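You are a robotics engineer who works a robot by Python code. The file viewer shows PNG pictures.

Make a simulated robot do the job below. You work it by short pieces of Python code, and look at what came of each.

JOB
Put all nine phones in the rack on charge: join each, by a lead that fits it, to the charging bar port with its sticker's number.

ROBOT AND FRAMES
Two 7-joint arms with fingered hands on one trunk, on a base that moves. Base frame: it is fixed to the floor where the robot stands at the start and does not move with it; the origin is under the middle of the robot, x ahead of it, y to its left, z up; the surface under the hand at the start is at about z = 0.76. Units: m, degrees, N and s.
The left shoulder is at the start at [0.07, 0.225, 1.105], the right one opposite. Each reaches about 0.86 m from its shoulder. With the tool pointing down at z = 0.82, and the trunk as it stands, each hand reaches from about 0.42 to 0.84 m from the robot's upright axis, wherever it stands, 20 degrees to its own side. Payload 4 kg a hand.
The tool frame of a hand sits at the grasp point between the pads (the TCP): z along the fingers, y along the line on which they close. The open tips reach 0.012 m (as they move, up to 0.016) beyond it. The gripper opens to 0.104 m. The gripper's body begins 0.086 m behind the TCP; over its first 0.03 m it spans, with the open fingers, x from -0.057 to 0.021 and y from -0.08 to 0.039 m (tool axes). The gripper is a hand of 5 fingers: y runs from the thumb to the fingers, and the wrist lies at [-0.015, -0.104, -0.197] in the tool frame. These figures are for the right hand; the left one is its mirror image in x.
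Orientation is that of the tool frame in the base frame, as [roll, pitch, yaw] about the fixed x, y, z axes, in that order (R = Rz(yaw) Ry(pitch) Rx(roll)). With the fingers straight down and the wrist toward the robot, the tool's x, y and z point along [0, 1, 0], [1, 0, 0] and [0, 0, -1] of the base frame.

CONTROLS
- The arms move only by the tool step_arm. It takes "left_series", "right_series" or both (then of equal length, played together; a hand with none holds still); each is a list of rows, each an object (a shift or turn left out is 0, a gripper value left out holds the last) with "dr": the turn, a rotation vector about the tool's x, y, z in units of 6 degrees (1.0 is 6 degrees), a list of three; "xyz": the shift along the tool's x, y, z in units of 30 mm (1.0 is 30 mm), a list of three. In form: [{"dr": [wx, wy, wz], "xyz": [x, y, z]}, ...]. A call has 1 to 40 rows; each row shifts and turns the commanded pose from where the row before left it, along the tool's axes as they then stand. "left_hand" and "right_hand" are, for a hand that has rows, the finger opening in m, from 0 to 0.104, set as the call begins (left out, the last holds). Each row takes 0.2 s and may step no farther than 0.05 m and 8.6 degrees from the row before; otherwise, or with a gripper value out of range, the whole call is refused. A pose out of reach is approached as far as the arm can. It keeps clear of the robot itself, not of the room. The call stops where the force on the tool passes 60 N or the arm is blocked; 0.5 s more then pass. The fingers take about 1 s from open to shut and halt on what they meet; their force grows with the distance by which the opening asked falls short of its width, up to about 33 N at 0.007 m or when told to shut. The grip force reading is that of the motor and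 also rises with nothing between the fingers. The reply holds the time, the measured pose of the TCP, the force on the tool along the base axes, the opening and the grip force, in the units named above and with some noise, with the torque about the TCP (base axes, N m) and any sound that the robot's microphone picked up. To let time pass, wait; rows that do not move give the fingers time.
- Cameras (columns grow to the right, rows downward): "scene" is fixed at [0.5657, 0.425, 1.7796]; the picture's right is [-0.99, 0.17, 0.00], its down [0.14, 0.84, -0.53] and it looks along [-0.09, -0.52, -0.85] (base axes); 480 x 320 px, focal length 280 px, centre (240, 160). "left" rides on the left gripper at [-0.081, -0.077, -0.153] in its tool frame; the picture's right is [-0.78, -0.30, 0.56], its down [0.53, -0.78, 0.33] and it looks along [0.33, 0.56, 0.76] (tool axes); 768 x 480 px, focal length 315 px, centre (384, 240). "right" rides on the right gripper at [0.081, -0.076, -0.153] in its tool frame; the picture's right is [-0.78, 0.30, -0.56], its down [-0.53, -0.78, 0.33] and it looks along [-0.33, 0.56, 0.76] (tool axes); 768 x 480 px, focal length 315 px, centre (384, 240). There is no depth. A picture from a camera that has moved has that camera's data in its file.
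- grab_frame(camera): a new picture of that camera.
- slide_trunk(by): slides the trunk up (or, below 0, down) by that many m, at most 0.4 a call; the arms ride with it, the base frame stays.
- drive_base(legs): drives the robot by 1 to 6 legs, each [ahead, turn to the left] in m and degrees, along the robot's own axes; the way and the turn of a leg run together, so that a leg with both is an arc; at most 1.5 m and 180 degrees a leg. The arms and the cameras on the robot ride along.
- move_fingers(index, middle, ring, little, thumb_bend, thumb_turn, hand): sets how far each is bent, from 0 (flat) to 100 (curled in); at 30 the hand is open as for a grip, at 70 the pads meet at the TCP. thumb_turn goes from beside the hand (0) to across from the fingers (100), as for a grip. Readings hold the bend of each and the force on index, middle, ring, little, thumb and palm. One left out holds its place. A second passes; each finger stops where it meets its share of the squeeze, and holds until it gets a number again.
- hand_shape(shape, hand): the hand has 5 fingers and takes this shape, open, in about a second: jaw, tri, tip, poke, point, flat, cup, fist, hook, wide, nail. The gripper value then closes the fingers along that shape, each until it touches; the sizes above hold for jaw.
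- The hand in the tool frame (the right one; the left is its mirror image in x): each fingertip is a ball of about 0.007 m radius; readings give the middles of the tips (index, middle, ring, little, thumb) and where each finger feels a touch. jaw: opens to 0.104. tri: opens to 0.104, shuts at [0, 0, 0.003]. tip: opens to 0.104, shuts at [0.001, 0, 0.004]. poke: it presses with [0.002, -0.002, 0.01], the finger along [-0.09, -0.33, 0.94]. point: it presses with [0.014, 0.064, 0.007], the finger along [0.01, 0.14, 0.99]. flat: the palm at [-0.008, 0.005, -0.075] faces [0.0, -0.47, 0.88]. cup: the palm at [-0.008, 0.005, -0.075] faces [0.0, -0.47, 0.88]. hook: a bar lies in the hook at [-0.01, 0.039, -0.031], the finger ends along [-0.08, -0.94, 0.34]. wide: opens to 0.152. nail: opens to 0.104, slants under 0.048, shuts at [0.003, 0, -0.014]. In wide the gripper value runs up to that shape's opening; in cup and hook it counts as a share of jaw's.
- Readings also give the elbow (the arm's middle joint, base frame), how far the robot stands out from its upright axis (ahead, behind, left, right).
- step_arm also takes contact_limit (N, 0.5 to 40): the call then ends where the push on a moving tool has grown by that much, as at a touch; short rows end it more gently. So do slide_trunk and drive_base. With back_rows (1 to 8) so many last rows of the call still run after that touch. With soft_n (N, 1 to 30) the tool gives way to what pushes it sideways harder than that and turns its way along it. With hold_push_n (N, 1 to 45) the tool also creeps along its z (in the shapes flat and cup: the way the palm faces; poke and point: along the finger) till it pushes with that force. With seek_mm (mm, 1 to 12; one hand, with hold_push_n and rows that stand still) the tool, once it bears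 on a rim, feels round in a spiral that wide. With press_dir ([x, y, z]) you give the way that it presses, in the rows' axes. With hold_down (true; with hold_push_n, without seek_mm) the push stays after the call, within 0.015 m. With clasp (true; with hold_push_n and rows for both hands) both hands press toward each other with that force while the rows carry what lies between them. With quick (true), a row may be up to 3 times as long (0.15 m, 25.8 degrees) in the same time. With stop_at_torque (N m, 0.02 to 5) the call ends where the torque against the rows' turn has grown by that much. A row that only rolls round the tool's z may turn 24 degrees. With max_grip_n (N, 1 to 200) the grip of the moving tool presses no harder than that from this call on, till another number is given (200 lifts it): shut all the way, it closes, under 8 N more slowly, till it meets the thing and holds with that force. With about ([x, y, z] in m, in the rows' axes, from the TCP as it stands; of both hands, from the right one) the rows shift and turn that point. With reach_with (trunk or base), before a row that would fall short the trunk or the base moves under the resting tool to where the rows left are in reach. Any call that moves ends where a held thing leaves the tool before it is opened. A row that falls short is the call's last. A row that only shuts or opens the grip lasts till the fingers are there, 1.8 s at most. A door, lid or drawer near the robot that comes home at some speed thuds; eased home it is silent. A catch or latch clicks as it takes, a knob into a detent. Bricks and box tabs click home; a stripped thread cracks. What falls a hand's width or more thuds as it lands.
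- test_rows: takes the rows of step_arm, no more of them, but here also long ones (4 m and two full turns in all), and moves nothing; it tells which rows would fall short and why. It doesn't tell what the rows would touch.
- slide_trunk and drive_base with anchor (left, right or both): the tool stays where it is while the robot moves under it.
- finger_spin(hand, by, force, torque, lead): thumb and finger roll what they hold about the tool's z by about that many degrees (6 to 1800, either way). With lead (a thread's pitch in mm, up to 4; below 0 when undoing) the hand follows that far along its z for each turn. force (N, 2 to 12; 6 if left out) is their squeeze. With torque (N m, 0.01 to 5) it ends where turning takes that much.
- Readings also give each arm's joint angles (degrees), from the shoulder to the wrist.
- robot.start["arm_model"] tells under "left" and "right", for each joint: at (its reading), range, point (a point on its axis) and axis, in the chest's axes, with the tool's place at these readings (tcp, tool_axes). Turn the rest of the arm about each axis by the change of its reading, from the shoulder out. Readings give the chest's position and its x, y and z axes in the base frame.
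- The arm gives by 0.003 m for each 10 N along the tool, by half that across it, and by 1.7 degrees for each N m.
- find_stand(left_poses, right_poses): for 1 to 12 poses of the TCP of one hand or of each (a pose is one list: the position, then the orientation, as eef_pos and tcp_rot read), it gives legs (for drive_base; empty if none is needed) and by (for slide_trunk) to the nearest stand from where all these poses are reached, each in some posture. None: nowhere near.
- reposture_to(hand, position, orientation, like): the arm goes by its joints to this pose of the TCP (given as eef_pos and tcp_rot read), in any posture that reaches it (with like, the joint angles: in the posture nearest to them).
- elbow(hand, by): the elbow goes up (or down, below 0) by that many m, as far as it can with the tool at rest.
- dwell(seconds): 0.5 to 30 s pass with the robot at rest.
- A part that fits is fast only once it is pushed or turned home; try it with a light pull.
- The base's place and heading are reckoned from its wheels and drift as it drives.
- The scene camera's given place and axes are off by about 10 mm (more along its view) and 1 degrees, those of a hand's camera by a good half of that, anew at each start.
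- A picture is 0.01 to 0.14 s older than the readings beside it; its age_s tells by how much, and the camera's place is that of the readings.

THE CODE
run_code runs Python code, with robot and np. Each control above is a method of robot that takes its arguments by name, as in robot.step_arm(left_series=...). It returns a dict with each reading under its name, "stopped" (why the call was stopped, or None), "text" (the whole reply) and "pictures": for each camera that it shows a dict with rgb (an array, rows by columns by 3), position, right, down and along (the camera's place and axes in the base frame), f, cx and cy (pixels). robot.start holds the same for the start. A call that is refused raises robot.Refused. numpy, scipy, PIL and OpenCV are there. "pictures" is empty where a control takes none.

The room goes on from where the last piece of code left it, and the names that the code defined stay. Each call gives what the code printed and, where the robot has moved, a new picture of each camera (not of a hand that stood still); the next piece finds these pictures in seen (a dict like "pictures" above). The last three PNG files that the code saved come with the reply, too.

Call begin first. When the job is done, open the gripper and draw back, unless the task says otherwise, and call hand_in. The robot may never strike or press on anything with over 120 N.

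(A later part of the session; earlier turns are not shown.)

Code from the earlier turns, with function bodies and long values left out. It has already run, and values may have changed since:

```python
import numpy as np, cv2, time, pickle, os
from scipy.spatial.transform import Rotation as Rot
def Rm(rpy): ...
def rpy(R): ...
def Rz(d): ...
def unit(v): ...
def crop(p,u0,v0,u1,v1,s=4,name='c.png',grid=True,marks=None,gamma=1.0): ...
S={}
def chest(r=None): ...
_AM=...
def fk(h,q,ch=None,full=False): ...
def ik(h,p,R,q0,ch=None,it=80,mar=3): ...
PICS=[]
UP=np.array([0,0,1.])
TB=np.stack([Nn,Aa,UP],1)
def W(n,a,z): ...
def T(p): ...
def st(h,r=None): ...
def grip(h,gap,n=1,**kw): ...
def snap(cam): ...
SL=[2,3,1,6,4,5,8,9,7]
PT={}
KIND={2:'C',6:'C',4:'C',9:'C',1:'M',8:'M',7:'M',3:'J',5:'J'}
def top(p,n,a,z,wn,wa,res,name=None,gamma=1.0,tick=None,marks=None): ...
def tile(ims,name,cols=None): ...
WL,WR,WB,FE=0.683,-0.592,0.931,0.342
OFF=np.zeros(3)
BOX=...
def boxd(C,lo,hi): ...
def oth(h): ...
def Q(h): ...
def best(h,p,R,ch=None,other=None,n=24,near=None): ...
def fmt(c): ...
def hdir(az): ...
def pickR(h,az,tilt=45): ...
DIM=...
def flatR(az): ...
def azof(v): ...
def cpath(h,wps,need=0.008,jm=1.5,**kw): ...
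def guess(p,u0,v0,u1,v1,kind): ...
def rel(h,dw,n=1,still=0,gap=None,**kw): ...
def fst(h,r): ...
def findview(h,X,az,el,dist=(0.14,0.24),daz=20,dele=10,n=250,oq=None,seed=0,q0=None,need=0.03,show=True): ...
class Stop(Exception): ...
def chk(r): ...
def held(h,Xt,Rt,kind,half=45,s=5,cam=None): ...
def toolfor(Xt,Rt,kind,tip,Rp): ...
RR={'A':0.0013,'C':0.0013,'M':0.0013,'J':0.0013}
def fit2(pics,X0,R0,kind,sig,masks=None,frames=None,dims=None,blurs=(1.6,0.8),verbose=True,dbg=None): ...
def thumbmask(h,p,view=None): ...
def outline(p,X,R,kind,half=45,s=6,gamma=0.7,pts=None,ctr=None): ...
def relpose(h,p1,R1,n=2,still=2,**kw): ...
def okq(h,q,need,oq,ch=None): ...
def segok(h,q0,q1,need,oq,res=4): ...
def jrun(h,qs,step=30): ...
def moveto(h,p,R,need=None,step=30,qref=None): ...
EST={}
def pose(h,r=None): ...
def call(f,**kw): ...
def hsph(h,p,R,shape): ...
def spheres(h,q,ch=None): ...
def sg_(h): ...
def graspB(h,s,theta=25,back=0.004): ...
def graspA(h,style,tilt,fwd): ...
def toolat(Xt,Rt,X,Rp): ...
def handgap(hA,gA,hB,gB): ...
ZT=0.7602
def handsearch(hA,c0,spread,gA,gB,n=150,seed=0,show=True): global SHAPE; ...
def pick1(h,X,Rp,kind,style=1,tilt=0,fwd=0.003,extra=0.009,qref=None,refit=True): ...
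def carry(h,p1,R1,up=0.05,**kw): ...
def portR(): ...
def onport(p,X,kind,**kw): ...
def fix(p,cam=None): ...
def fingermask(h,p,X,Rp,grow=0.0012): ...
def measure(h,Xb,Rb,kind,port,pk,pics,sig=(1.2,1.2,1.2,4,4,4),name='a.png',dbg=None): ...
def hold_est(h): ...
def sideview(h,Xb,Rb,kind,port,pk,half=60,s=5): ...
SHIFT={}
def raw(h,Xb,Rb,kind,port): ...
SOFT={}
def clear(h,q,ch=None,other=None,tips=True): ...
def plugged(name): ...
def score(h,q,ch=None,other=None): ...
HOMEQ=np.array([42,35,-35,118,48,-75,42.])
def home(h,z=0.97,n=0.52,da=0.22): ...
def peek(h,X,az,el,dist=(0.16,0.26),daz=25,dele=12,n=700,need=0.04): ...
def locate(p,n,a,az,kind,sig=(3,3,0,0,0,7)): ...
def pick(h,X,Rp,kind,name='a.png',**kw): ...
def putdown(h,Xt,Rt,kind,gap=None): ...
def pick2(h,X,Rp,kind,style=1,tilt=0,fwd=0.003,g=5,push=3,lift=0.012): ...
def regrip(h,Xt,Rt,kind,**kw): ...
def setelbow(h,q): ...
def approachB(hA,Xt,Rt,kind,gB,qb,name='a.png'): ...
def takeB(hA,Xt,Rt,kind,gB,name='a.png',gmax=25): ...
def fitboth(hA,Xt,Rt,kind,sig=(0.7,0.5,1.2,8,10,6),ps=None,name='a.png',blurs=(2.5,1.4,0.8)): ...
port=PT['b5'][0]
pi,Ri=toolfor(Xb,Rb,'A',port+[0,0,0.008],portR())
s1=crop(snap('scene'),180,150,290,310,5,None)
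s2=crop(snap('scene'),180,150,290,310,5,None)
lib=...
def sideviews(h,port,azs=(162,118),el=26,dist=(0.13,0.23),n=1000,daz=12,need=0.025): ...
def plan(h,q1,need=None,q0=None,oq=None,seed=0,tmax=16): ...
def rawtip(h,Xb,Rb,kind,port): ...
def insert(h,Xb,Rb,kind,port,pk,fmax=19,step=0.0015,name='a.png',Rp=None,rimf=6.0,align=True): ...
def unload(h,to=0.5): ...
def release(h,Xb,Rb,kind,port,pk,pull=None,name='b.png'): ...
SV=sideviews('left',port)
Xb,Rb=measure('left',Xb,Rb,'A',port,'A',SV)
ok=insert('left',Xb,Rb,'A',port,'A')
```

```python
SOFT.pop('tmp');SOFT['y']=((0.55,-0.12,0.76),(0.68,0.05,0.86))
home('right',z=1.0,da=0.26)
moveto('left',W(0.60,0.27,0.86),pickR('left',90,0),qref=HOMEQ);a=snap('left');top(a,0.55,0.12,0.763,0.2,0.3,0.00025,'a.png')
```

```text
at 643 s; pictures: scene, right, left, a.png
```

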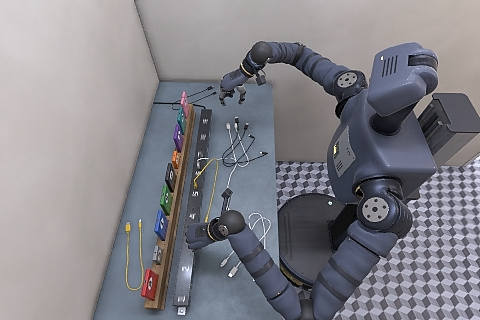

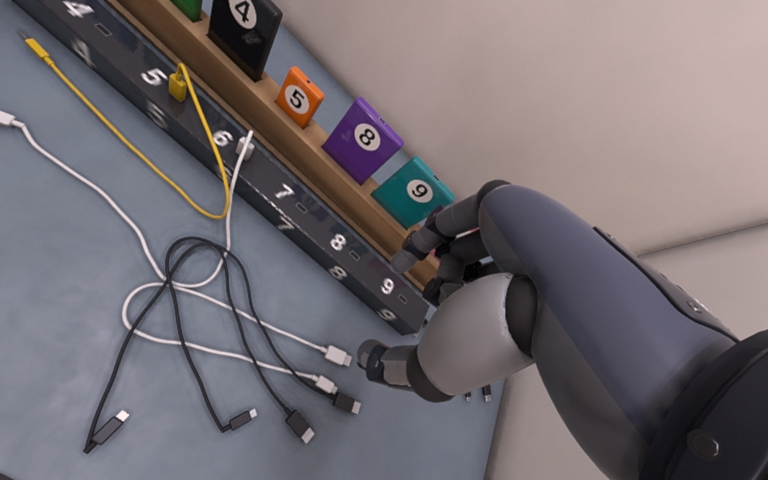

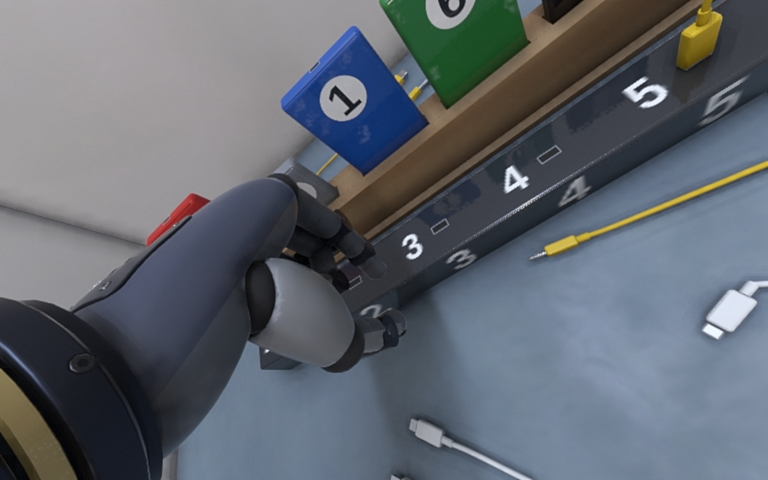

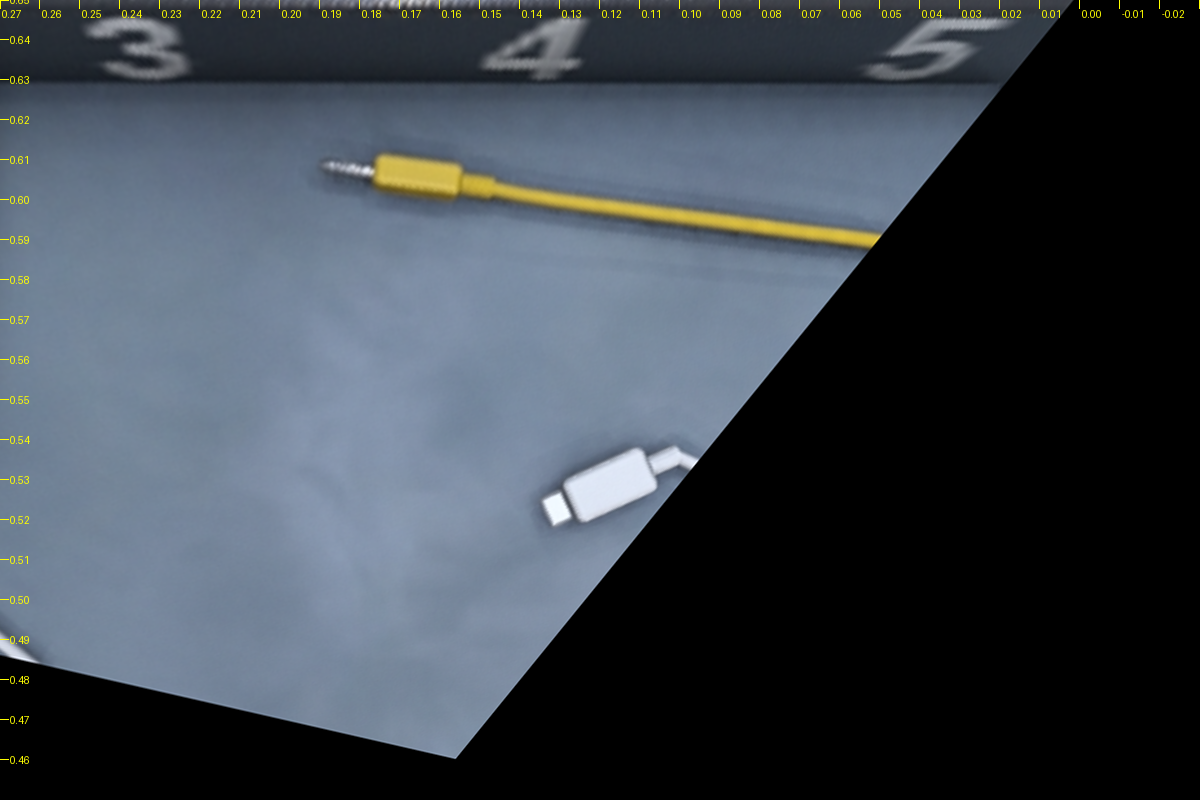

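```python
DIM['J']=[0.022,0.008,0.008,0.013,0.0035,0.0035]
XJ,RJ,d=fit2([a,PICS[a['id']-2] if PICS[a['id']-2]['cam']=='left' else a],W(0.6057,0.165,ZT+0.004),flatR(83),'J',[2,2,0,0,0,4],dims=[0,1,2,3,6]);print(T(XJ),azof(RJ[:,0]))
lib=r'''
def pokeR(h,az,lean):
    """poking finger points down; its top leans toward azimuth az+180 by lean"""
    R0=pickR(h,az-sg_(h)*90,0);f=R0@np.array([-0.09*sg_(h),-0.33,0.94]);w=-UP*np.cos(np.radians(lean))+hdir(az)*np.sin(np.radians(lean))
    return Rot.align_vectors([w],[unit(f)])[0].as_matrix()@R0
def sweep_(h,p0,p1,az=0,lean=12):
    if S[h+'_shape']!='poke': chk(call(robot.hand_shape,shape='poke',hand=h))
    R=pokeR(h,az,lean);tip=np.array(S[h+'_fingertips'][0]);G=W(p0[0],p0[1],ZT+0.0095)-R@tip
    moveto(h,G+[0,0,0.07],R,qref=HOMEQ);chk(cpath(h,[(G+[0,0,0.03],R)],still=1))
    r=relpose(h,G+[0,0,0.001],R,n=10,contact_limit=3);fst(h,r);im=crop(snap(h),300,220,480,380,4,None,gamma=0.7)
    if r['stopped']: im.save('a.png');raise Stop('touch')
    r=rel(h,W(p1[0]-p0[0],p1[1]-p0[1],0),10,1,contact_limit=3.5);fst(h,r)
    tile([im,crop(snap(h),300,220,480,380,4,None,gamma=0.7)],'a.png');chk(rel(h,[0,0,0.04],3,1))
'''
open('lib40.py','w').write(lib); exec(lib)
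sweep_('left',(0.6185,0.163),(0.573,0.163))
```

```text
fit2 J x 0.7(0.1) y 0.7(0.0) Y -0.2(0.1) rms 5.8 [21.9  8.2  6.1 12.   3.5  3.5  0.9]
[0.6051 0.1658 0.7642] 82.80994704408593
  tips [[-0.0013, 0.0015, 0.0028], [-0.0061, -0.0034, -0.0413]] touch [] ff [0.0, 0.0, 0.0, 0.1, 0.0, 0.0] grip 0.1 gap 0.0 h [ 8.9 44.3] F [-0.  -0.3 -0.2] 
  tips [[-0.0013, 0.0015, 0.0028], [-0.0061, -0.0034, -0.0413]] touch [] ff [0.0, 0.0, 0.1, 0.1, 0.0, 0.0] grip 0.0 gap 0.0 h [ 8.9 44.2] F [-0.1  0.7  0.1]
at 657 s; pictures: scene, left, a.png
```

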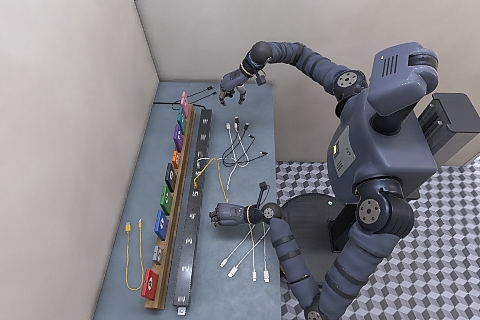

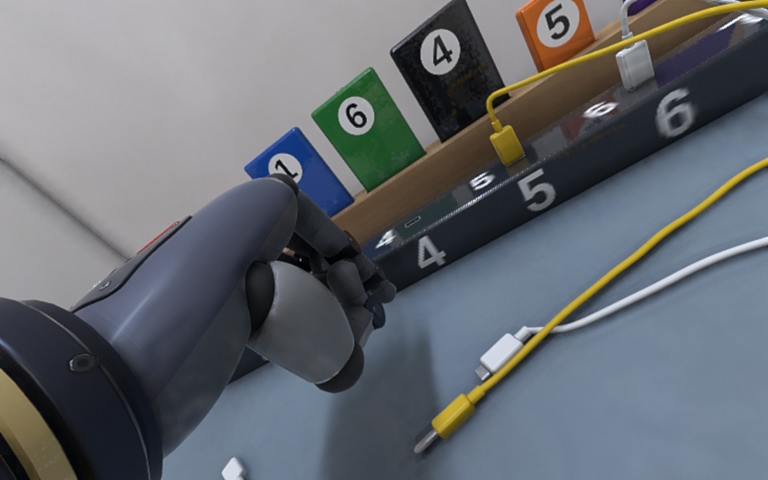

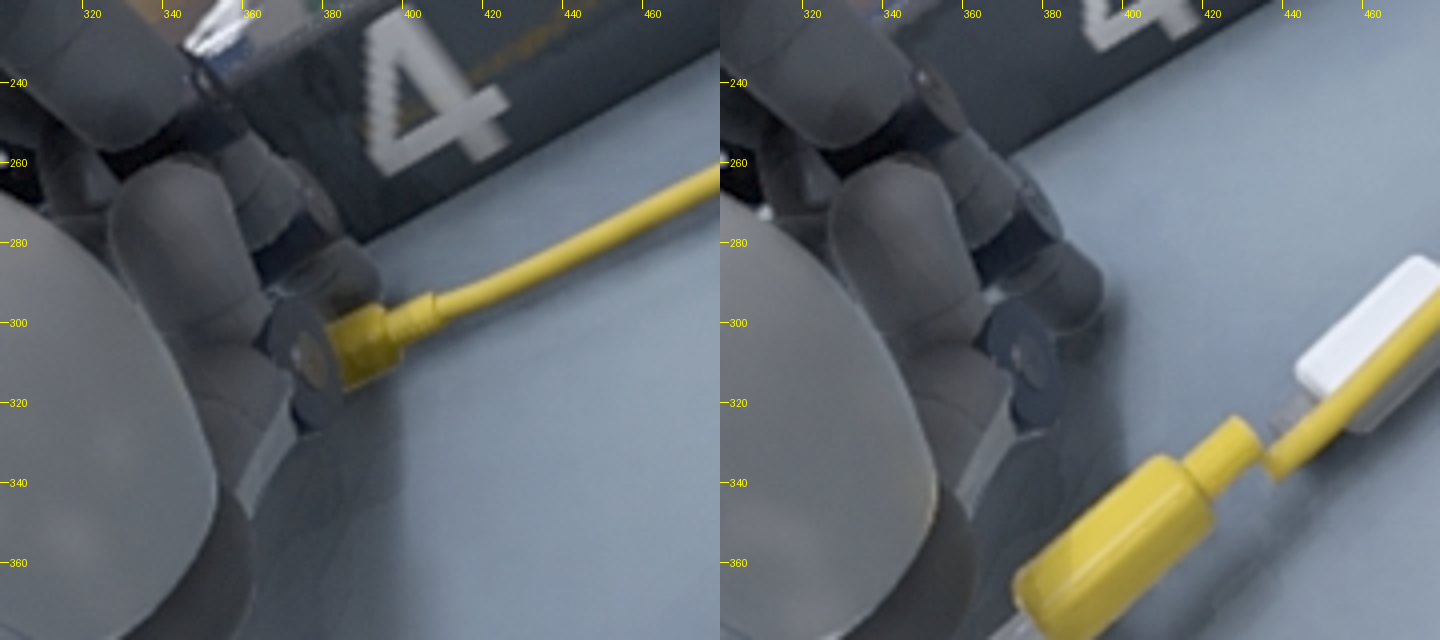

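```python
lib=r'''
PH={}
for i,k in enumerate(SL):
    a_=0.4152-0.092*i;w_,z_=(0.023,0.880) if KIND[k]=='J' else (0.0365,0.918)
    PH[k]=((0.733,a_-w_,0.8),(0.745,a_+w_,z_))
def handclr(h,p,R,skip=None):
    C,r=hsph(h,p,R,'tip');Ct=C@TB-OFF;out={}
    for k,(lo,hi) in list(PH.items())+[('rack',BOX['rack']),('bar',BOX['bar'])]:
        d=boxd(Ct,lo,hi)-r
        if k==skip: d[[0,4,17,18]]=1
        out[k]=(round(d.min(),3),int(d.argmin()))
    return sorted(out.items(),key=lambda t:t[1][0])[:2]
'''
open('lib41.py','w').write(lib); exec(lib)
DIM['J']=[0.022,0.0082,0.008,0.0125,0.0035,0.0035];RR['J']=0.0015
for th in(25,15):
    g=graspB('right',1,th,0.003)
    for psi in(0,-30,-50,-70,-90,30):
        pi,Ri=toolfor(*g,'J',PT['p5'][0]-[0,0,0.0125],Rz(psi)@portR());q,s=best('right',pi,Ri,n=10)
        print(th,psi,handclr('right',pi,Ri,5),None if q is None else (q.round(),round(s,2)))
a=snap('left');X0,R0=guess(a,454,415,422,446,'J');XJ,RJ=locate(a,*T(X0)[:2],azof(R0[:,0]),'J');outline(a,XJ,RJ,'J',60,6).save('a.png')
```

```text
25 0 [(8, (np.float64(-0.005), 10)), (5, (np.float64(0.033), 1))] (array([ 112.,   23., -138.,   77.,  -73.,   18., -121.]), np.float64(-0.74))
25 -30 [(8, (np.float64(0.003), 9)), (5, (np.float64(0.031), 5))] (array([  59.,   20.,  -48.,   84., -156.,   82.,  -99.]), np.float64(-0.39))
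25 -50 [(8, (np.float64(0.015), 19)), (5, (np.float64(0.028), 5))] (array([  64.,   16.,  -58.,   82., -161.,   93.,  -76.]), np.float64(-0.05))
25 -70 [(8, (np.float64(0.011), 19)), (4, (np.float64(0.02), 1))] (array([  52.,   -9.,  -25.,   73.,  -25., -102.,   94.]), np.float64(0.58))
25 -90 [(4, (np.float64(0.01), 2)), (8, (np.float64(0.013), 5))] (array([  58.,  -15.,  -23.,   57.,  -34., -108.,  111.]), np.float64(0.3))
25 30 [(8, (np.float64(0.011), 2)), (5, (np.float64(0.028), 1))] (array([ 67.,  18., -41.,  54.,  74., -72.,  -2.]), np.float64(0.4))
15 0 [(8, (np.float64(0.005), 10)), (5, (np.float64(0.034), 1))] (array([  62.,   20.,  -45.,   76., -139.,   75., -138.]), np.float64(0.21))
15 -30 [(8, (np.float64(0.01), 10)), (5, (np.float64(0.032), 5))] (array([ 82.,  23., -82.,  78.,  45., -77.,  93.]), np.float64(0.18))
15 -50 [(8, (np.float64(0.019), 9)), (4, (np.float64(0.028), 1))] (array([ 102.,   13., -116.,   73.,   68.,  -73.,  122.]), np.float64(0.21))
15 -70 [(8, (np.float64(0.013), 19)), (4, (np.float64(0.018), 1))] (array([  75.,    6.,  -66.,   61., -155.,  106.,  -65.]), np.float64(0.41))
15 -90 [(4, (np.float64(0.009), 2)), (8, (np.float64(0.013), 5))] (array([  85.,   -2.,  -84.,   43., -135.,  107.,  -46.]), np.float64(0.27))
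15 30 [(8, (np.float64(0.02), 2)), (5, (np.float64(0.03), 1))] (array([ 67.,  19., -45.,  61.,  66., -71.,   2.]), np.float64(0.83))
fit2 J x 0.8(0.0) y -2.4(0.0) Y 0.1(0.1) rms 7.2 
  at [0.5059 0.1505 0.7642] az 114.0
at 657 s; pictures: a.png
```

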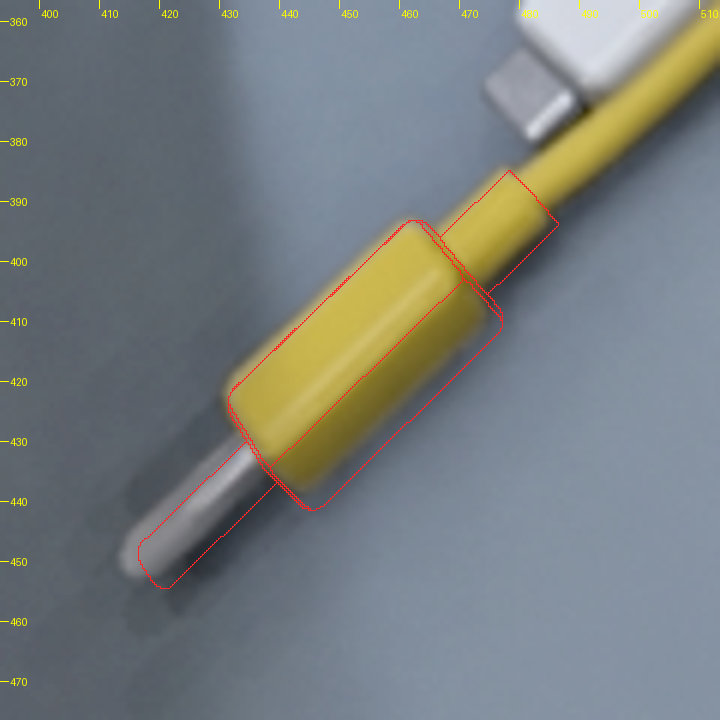

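```python
lib=r'''
PHB=np.array([[(0.733,0.378,0.8),(0.745,0.452,0.918)],[(0.733,0.010,0.8),(0.745,0.268,0.918)],[(0.733,-0.358,0.8),(0.745,-0.10,0.918)],[(0.733,-0.358,0.8),(0.745,0.452,0.880)]])
BOX.pop('phones',None)
def boxesd(C,B):
    d=np.maximum(B[None,:,0]-C[:,None],C[:,None]-B[None,:,1]);return (np.linalg.norm(np.maximum(d,0),axis=2)+np.minimum(d.max(2),0)).min(1)
def clear(h,q,ch=None,other=None,tips=True):
    C,r=spheres(h,q,ch);Ct=C@TB-OFF;out={}
    for k,B in [(k,np.array([v])) for k,v in BOX.items()]+[('phones',PHB)]:
        d=boxesd(Ct,B)-r
        if not tips: d[[9,10,13,14]]=1
        out[k]=d.min()
    out['wall']=min((WL-Ct[:,1]-r).min(),(Ct[:,1]-WR-r).min(),(WB-Ct[:,0]-r).min())
    c,Cx=ch if ch is not None else chest();Cc=(C-c)@Cx
    out['body']=min((boxd(Cc,(-0.12,-0.13,-0.25),(0.14,0.13,0.40))-r)[3:].min(),(boxd(Cc,(-0.15,-0.08,-1),(0.05,0.08,0))-r)[2:].min())
    if other is not None:
        C2,r2=spheres(oth(h),other,ch)
        out['other']=(np.linalg.norm(C[:,None]-C2[None],axis=2)-r[:,None]-r2[None]).min()
    if SOFT and tips: out['soft']=(boxesd(Ct,np.array(list(SOFT.values())))-r).min()+0.015
    return out
'''
open('lib42.py','w').write(lib); exec(lib)
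exec(open('lib15.py').read().replace("for lo,hi in BOX.values())","for lo,hi in list(BOX.values())+list(PHB))"))
X1,R1,i0=pick1('left',XJ,RJ,'J',refit=False,extra=0.010);b=PICS[-1];st('left')
X,R,d=fit2([a,b],XJ,RJ,'J',[2,2,1,15,3,4],dims=[0,1,2,3,4,6],masks=[None,thumbmask('left',b)],blurs=(2.5,1.4,0.8),dbg='b.png');print(T(X),rpy(TB.T@R))
old=list(DIM['J']);DIM['J']=list(d[:6]);tile([outline(p,X,R,'J',50,6) for p in(a,b)],'a.png');DIM['J']=old
```

```text
left t 666.0 T [0.5046 0.1578 0.7777] F [ 0.2 -0.  -0.4] gap 0.019 ff [0.0, 0.1, 0.0, 0.0, 0.0, 0.1] q [13.8, 3.8, -32.0, 120.3, -21.1, -107.4, 46.2] elb [0.2  0.28 0.79] stop None
fit2 J x -0.0(0.1) y -0.5(0.1) z 0.1(0.2) R -7.1(0.8) P 1.0(0.6) Y -0.9(0.4) rms 6.4 [22.1  8.3  8.3 14.   4.9  3.5  2. ]
[0.5063 0.1506 0.7643] [ -7.0616   0.9631 113.0733]
at 666 s; pictures: scene, left, b.png, a.png
```

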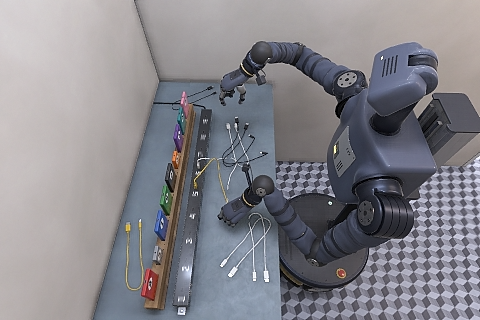

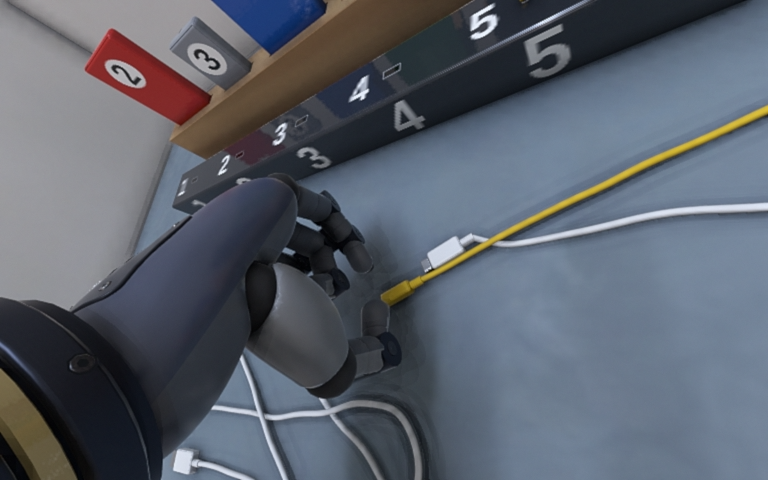

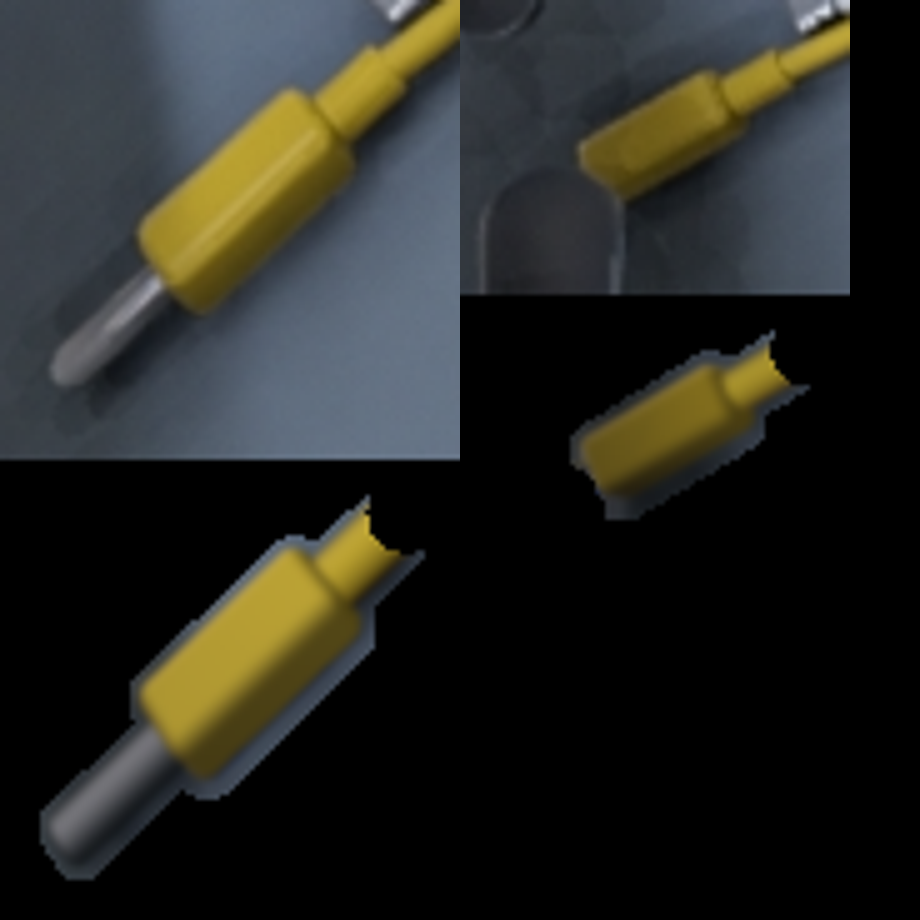

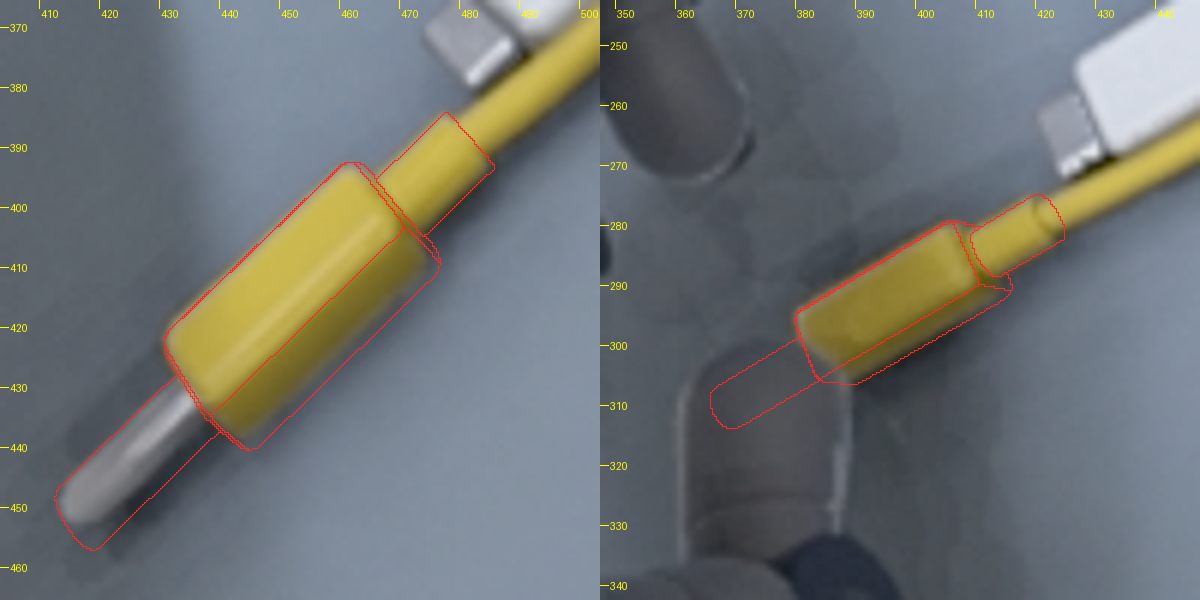

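```python
DIM['J']=[0.022,0.0076,0.0076,0.014,0.0035,0.0035];RR['J']=0.0018
XJ=X+R[:,1]*(-0.0005);RJ=flatR(113.5)
Xt,Rt,i1=pick2('left',XJ,RJ,'J',fwd=0.002);i1.save('a.png')
gA=graspA('left',1,0,0.002);gB=graspB('right',1,15,0.003);print(handgap('left',(Xt,Rt),'right',gB))
```

```text
tips [[-0.0029, 0.0165, -0.014], [-0.0021, -0.0166, -0.0154]] touch [[-0.0068, 0.0121, -0.0071]] ff [2.5, 0.1, 0.0, 0.0, 0.0, 0.0] grip 0.0 gap 0.0181 h [8.  9.2] F [0.2 0.7 2.5] stopped in row 9 (left hand): the force on the tool changed by as much as was asked; the commanded pose now lies on the row's line, as far along as the tool got
  tips [[-0.0029, 0.0165, -0.014], [-0.0021, -0.0166, -0.0154]] touch [[-0.0059, 0.013, -0.0075]] ff [2.1, 0.0, 0.0, 0.1, 0.0, 0.0] grip 0.0 gap 0.0188 h [7.7 8.9] F [0.9 0.7 2.4] 
  tips [[-0.0043, 0.0069, -0.0143], [-0.0015, -0.0109, -0.0148]] touch [[-0.0043, 0.0041, -0.0114], [-0.0024, -0.006, -0.0148]] ff [6.8, 0.0, 0.0, 0.0, 4.3, 0.0] grip 5.3 gap 0.004 h [7.6 8. ] F [0.5 0.  2.5] 
  tips [[-0.0043, 0.0069, -0.0143], [-0.0015, -0.0109, -0.0148]] touch [[-0.0028, 0.0016, -0.0147], [-0.0027, -0.0056, -0.0139]] ff [3.7, 0.0, 0.1, 0.0, 4.1, 0.0] grip 5.0 gap 0.0035 h [18.2 18.7] F [ 0.2 -0.1 -0.2] 
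fit2 J x 0.2(0.2) y 0.4(0.2) z -0.8(0.3) R 6.4(1.9) P -1.2(0.5) Y -2.2(0.3) rms 7.5 
  in hand [-0.0039 -0.0021 -0.0101]
(np.float64(0.0057), 8, 4, np.float64(0.061))
at 674 s; pictures: scene, left, a.png
```

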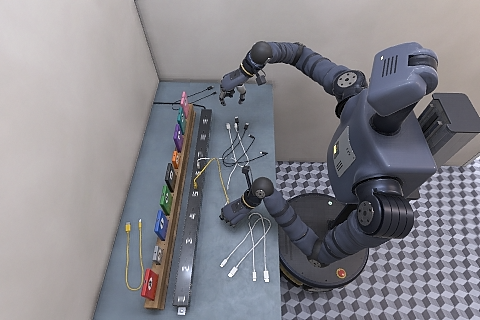

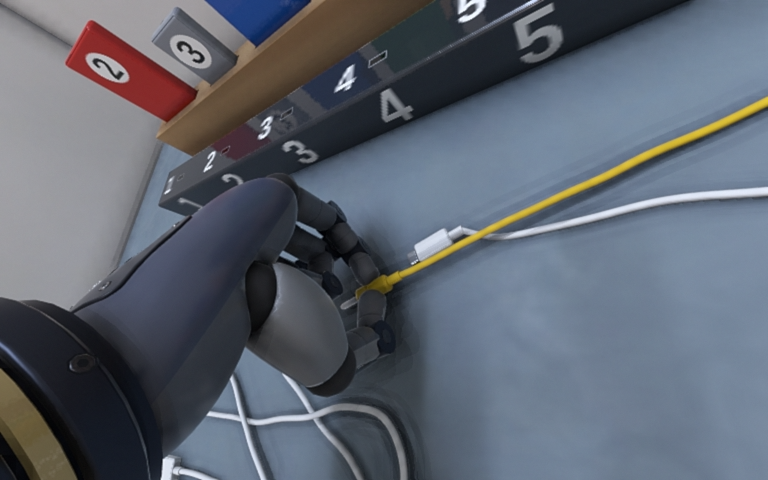

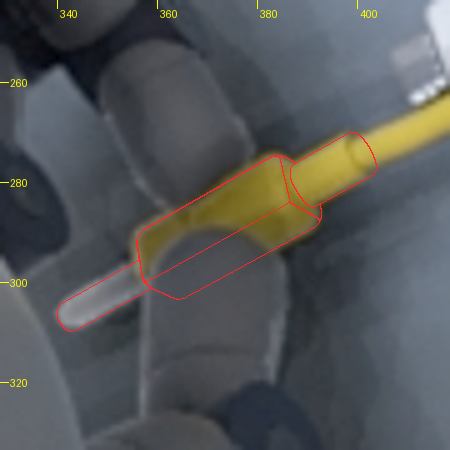

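```python
HX,HR,qa,qb=handsearch('left',[0.52,0.09,0.90,60,38,-25],np.array([0.025,0.03,0.015,12,10,12]),gA,gB)
r=carry('left',*toolat(Xt,Rt,HX,HR));setelbow('left',qa);fst('left',r);st('left')
Xt,Rt,ps_=approachB('left',Xt,Rt,'J',gB,qb)
```

```text
handover 1.2 [  0.534   0.092   0.896  50.261  37.398 -23.368] [ 29.  41. -36. 116.  69. -45.  25.] [ 45.  39. -60. 108. 112. -22. -63.]
  tips [[-0.0043, 0.0069, -0.0143], [-0.0015, -0.0109, -0.0148]] touch [[-0.0028, 0.0016, -0.0141], [-0.0033, -0.0061, -0.0137]] ff [3.6, 0.0, 0.0, 0.0, 4.3, 0.0] grip 4.6 gap 0.0036 h [142.5 134.6] F [-0.1 -0.  -0.1] 
left t 679.9 T [0.5393 0.0874 0.8878] F [ 0.  -0.2  1. ] gap 0.0036 ff [3.6, 0.0, 0.0, 0.1, 4.1, 0.1] q [26.8, 42.6, -37.6, 118.3, 60.4, -36.7, 34.4] elb [0.24 0.49 0.89] stop None
fit2 J x 0.3(0.1) y -0.0(0.1) z 0.2(0.2) R 1.9(1.1) P 1.2(0.4) Y -2.8(0.3) rms 8.2
at 690 s; pictures: scene, right, left, a.png
```

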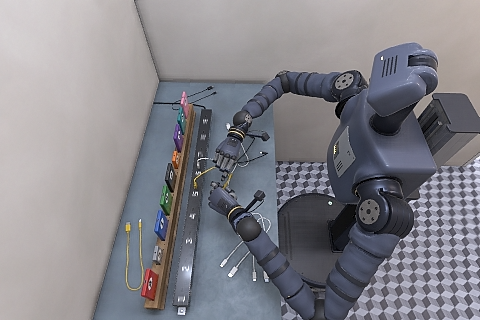

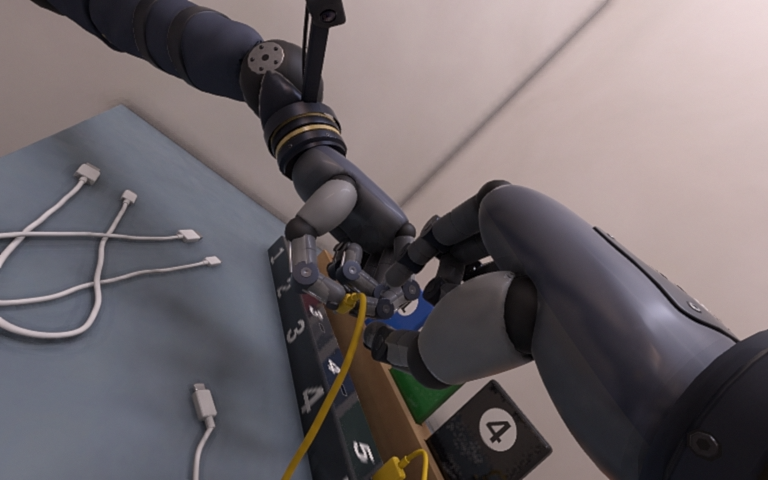

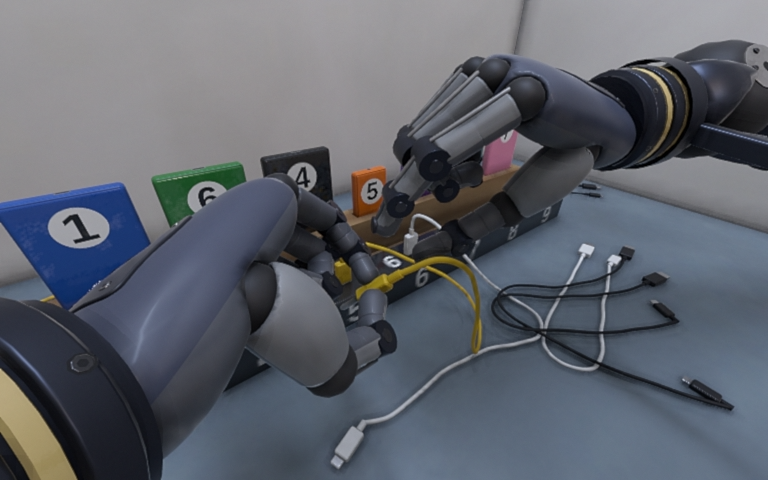

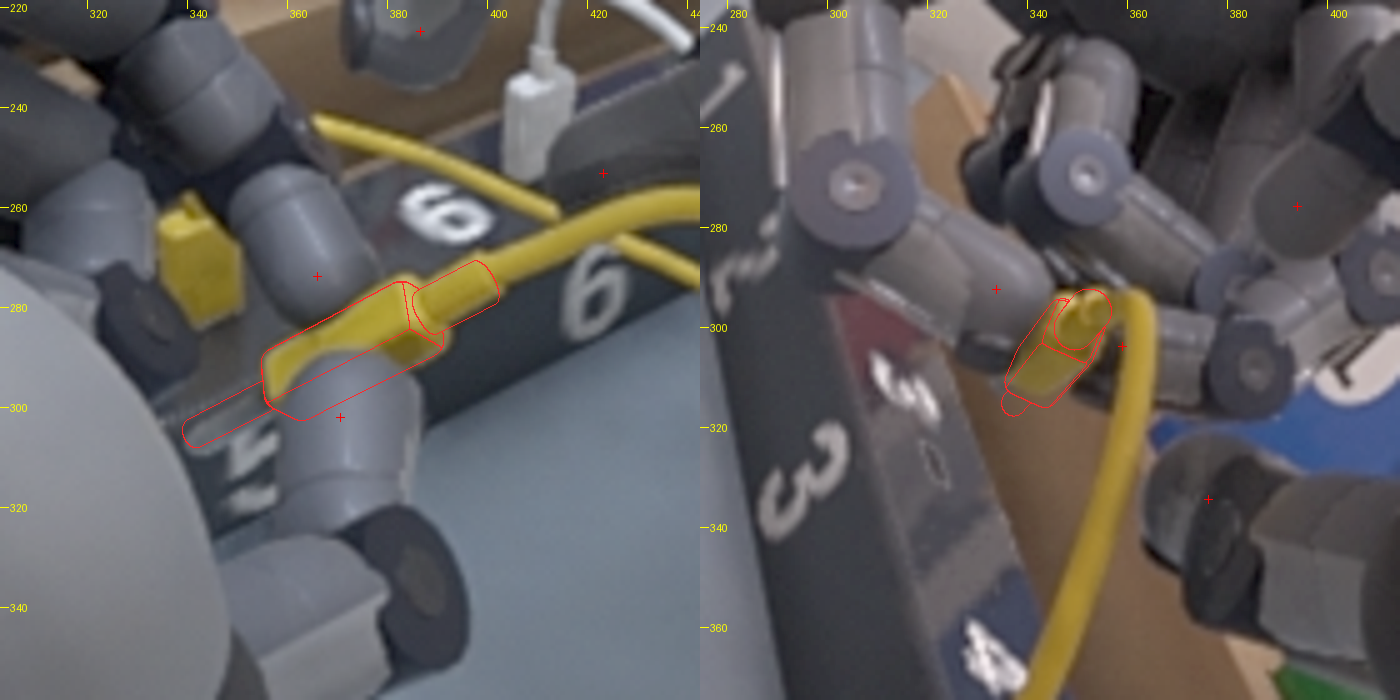

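```python
lib=r'''
def graspB(h,s,theta=25,back=0.004):
    th=np.radians(theta);e=np.array([-sg_(h)*np.sin(th),0,np.cos(th)]);t=np.array([0,s,0.])
    return np.array([sg_(h)*0.001,-0.0003,0.003])+e*back,np.stack([e,np.cross(t,e),t],1)
def unroll(h,Rt,keep=0.3):
    R0=graspA(h,1,0,0)[1];r,p,y=rpy(R0.T@Rt);return R0@Rm([r*keep,p,y])
'''
open('lib43.py','w').write(lib); exec(lib)
gB=graspB('right',1,15,0.005);Rt=unroll('left',Rt)
Xb,Rb=takeB('left',Xt,Rt,'J',gB,gmax=20);print(Xb)
```

```text
tips [[0.002, 0.0085, 0.0039], [0.0008, -0.0089, 0.0019]] touch [[0.0015, 0.0043, 0.0039], [0.0, -0.0028, 0.0019]] ff [8.3, 0.1, 0.0, 0.0, 8.2, 0.0] grip 10.0 gap 0.0068 h [144.  133.7] F [-0.3 -0.9  0.6] 
  tips [[0.0018, 0.0092, 0.0028], [-0.0039, -0.0068, 0.0022]] touch [[0.0006, 0.0043, 0.002], [-0.0018, -0.0018, 0.0019]] ff [18.4, 0.0, 0.0, 0.0, 18.3, 0.0] grip 20.3 gap 0.0056 h [145.3 136. ] F [-0.1 -0.1  0.2] 
[-0.0006  0.0008  0.0083]
at 699 s; pictures: scene, right, left, a.png
```

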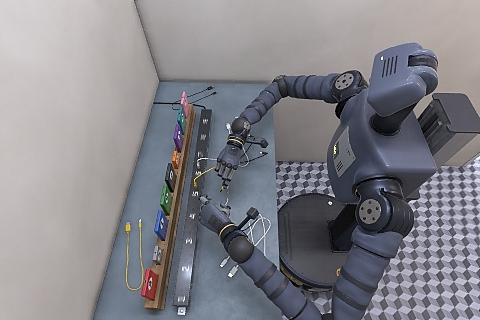

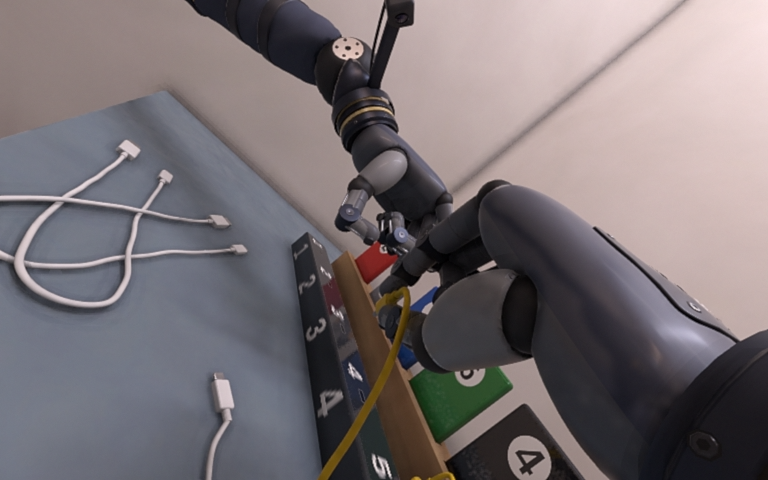

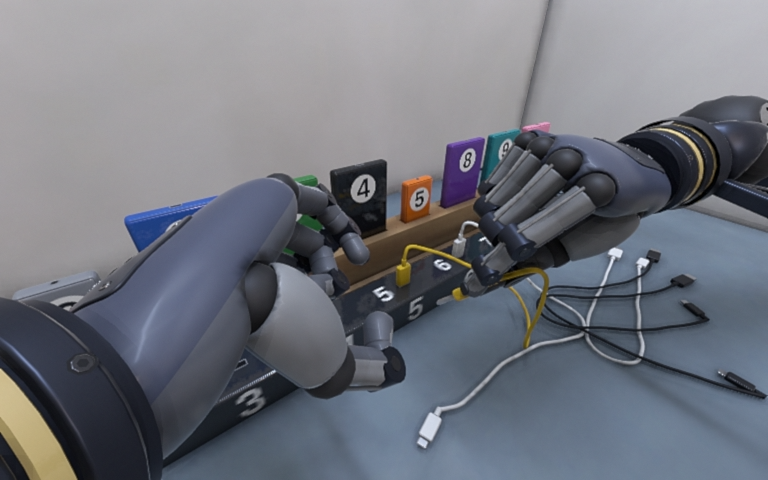

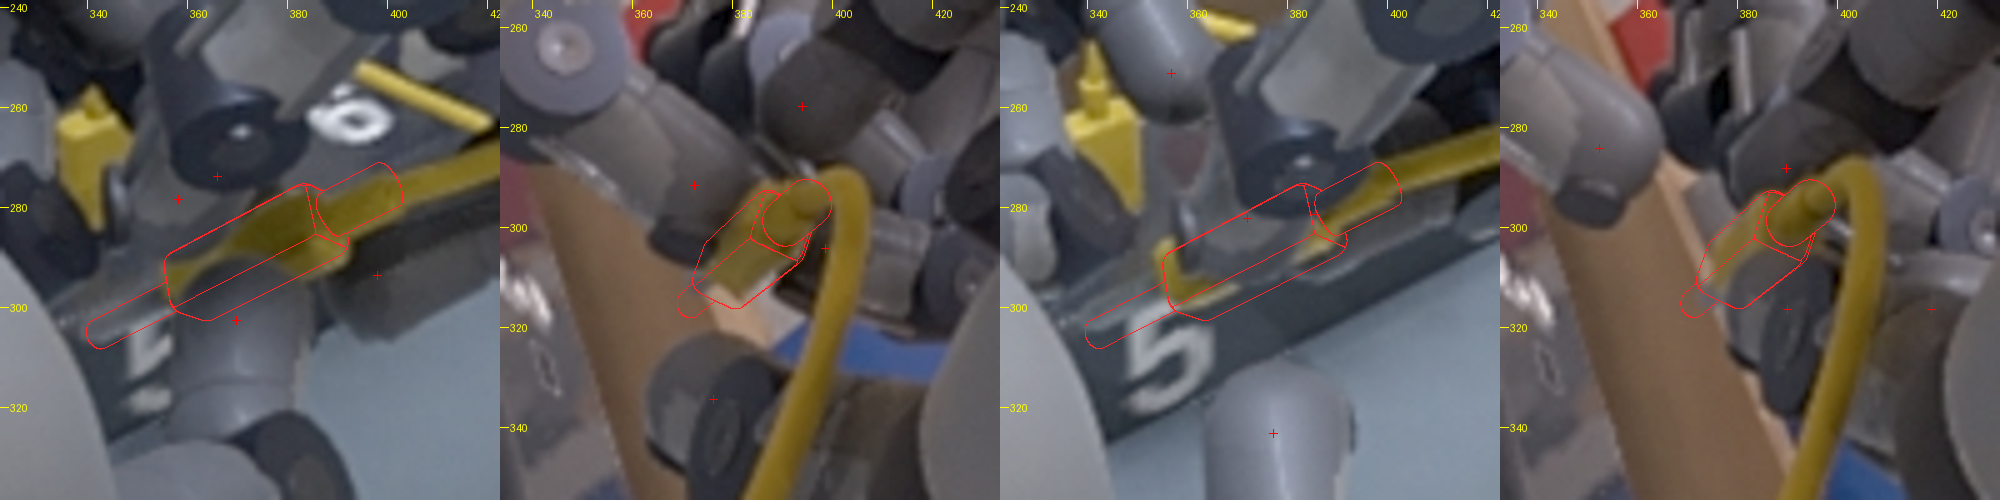

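```python
import os, glob
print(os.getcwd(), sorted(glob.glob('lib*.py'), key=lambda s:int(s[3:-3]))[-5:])
src={}
for f in sorted(glob.glob('lib*.py'), key=lambda s:int(s[3:-3])):
    txt=open(f).read()
    import ast
    try:
        tr=ast.parse(txt)
    except Exception as e:
        print(f,e); continue
    L=txt.splitlines()
    for nd in tr.body:
        if isinstance(nd,ast.FunctionDef):
            src[nd.name]=(f,'\n'.join(L[nd.lineno-1:nd.end_lineno]))
print(len(src), list(src))
def show(*names):
    for n in names: print('#',src[n][0]); print(src[n][1])
show('insert','release','measure','sideviews','onport','takeB','approachB','graspA','graspB')
```

```text
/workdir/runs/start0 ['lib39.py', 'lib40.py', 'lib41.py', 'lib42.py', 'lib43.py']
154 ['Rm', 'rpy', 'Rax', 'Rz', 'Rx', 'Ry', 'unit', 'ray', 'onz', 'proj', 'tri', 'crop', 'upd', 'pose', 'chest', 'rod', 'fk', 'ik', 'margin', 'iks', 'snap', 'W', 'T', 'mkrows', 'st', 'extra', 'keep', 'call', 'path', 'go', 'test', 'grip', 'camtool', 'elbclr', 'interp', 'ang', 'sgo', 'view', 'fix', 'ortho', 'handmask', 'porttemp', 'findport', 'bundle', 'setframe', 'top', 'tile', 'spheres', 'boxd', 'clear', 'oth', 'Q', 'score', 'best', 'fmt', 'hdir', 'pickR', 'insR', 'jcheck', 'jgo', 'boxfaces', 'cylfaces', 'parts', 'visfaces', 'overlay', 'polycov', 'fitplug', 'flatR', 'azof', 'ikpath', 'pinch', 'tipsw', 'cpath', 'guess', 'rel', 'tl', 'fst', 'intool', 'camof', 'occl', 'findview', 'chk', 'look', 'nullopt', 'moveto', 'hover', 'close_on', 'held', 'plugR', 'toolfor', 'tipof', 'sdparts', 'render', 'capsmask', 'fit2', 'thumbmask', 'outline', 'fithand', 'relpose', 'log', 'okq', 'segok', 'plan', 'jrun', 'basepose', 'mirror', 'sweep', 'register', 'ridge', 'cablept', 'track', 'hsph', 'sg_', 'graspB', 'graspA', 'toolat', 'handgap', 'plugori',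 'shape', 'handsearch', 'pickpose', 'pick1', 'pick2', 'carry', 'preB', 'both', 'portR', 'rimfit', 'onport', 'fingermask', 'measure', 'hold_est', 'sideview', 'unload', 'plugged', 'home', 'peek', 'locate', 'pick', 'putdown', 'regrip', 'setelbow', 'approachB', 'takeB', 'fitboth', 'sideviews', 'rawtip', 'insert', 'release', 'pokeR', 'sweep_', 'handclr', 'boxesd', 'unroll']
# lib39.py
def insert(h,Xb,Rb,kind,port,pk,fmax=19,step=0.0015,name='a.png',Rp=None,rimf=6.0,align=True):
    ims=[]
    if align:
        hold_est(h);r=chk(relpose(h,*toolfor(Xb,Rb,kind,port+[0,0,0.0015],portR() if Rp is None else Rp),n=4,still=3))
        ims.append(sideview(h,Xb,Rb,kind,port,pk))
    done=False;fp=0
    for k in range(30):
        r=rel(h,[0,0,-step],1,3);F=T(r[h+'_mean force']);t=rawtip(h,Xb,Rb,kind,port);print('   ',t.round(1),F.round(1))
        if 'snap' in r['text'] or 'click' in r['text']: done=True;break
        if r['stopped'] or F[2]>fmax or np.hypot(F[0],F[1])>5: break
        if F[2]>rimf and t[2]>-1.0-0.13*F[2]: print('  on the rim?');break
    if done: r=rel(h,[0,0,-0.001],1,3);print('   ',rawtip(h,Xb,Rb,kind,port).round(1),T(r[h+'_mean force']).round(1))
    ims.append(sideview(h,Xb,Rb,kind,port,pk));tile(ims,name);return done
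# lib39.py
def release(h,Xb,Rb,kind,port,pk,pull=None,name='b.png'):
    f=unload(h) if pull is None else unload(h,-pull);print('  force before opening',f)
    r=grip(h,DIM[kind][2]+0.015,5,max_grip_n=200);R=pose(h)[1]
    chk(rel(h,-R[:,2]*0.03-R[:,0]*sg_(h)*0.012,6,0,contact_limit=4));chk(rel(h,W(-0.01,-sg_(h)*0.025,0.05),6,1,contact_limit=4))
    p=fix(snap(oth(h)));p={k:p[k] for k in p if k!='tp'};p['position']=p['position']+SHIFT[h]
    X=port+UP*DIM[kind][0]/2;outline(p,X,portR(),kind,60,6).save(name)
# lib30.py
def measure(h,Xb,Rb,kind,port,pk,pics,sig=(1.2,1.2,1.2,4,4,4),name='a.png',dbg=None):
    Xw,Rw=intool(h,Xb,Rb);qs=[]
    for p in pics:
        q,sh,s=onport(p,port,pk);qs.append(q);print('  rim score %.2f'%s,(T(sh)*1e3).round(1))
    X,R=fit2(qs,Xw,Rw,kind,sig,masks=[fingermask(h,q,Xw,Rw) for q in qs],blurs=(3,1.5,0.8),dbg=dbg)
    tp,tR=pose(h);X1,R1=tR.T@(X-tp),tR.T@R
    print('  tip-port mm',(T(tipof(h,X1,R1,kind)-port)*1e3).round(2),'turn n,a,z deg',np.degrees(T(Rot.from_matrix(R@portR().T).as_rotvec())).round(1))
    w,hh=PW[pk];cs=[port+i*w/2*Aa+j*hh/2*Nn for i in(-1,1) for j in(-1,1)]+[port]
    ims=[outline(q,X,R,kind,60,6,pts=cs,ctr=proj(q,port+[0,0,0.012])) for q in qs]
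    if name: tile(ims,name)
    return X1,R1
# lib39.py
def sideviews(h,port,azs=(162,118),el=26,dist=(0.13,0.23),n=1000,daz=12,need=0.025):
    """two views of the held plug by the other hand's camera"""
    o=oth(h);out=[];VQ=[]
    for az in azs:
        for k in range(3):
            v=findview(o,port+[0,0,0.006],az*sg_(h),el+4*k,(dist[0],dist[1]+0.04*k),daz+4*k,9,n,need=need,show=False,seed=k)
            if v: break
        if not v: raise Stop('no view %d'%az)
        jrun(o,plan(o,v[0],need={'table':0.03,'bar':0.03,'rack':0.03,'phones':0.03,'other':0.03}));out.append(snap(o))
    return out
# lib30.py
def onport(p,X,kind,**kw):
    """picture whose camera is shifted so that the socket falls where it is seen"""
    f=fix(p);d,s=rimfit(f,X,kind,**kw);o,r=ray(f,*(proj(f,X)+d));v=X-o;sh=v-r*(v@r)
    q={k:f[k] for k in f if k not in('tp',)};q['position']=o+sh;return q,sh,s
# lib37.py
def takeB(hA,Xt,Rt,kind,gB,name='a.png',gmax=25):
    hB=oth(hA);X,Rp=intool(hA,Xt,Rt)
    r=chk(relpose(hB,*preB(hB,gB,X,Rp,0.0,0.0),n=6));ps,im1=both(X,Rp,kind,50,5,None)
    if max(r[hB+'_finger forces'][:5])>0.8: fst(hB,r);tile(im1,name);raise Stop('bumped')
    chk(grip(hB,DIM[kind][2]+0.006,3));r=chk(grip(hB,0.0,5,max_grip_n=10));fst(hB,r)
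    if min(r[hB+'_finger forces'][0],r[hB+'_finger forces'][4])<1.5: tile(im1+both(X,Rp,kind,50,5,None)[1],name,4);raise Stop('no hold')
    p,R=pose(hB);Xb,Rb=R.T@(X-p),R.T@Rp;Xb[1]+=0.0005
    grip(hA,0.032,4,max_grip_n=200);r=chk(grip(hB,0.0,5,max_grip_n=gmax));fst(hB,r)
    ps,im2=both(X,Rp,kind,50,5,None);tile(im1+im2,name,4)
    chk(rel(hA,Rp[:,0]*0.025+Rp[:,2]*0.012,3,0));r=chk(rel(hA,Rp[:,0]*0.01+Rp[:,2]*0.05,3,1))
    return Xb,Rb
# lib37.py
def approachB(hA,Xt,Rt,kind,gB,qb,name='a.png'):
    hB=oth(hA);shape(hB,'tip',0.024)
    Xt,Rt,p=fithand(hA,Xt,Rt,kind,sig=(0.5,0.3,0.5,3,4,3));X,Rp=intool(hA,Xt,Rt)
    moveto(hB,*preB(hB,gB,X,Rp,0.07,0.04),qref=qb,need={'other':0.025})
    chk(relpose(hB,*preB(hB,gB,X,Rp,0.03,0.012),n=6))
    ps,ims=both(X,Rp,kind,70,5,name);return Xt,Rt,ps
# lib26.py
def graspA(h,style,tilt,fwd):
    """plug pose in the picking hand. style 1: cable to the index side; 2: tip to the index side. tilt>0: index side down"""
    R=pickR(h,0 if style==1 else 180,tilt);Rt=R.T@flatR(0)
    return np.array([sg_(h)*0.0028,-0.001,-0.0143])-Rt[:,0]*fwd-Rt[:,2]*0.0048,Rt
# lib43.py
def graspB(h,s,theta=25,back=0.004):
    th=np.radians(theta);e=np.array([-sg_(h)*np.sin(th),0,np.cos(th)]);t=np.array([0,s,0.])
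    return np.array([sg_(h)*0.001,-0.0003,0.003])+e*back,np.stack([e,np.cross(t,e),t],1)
at 699 s; pictures: none, as the robot has not moved
```

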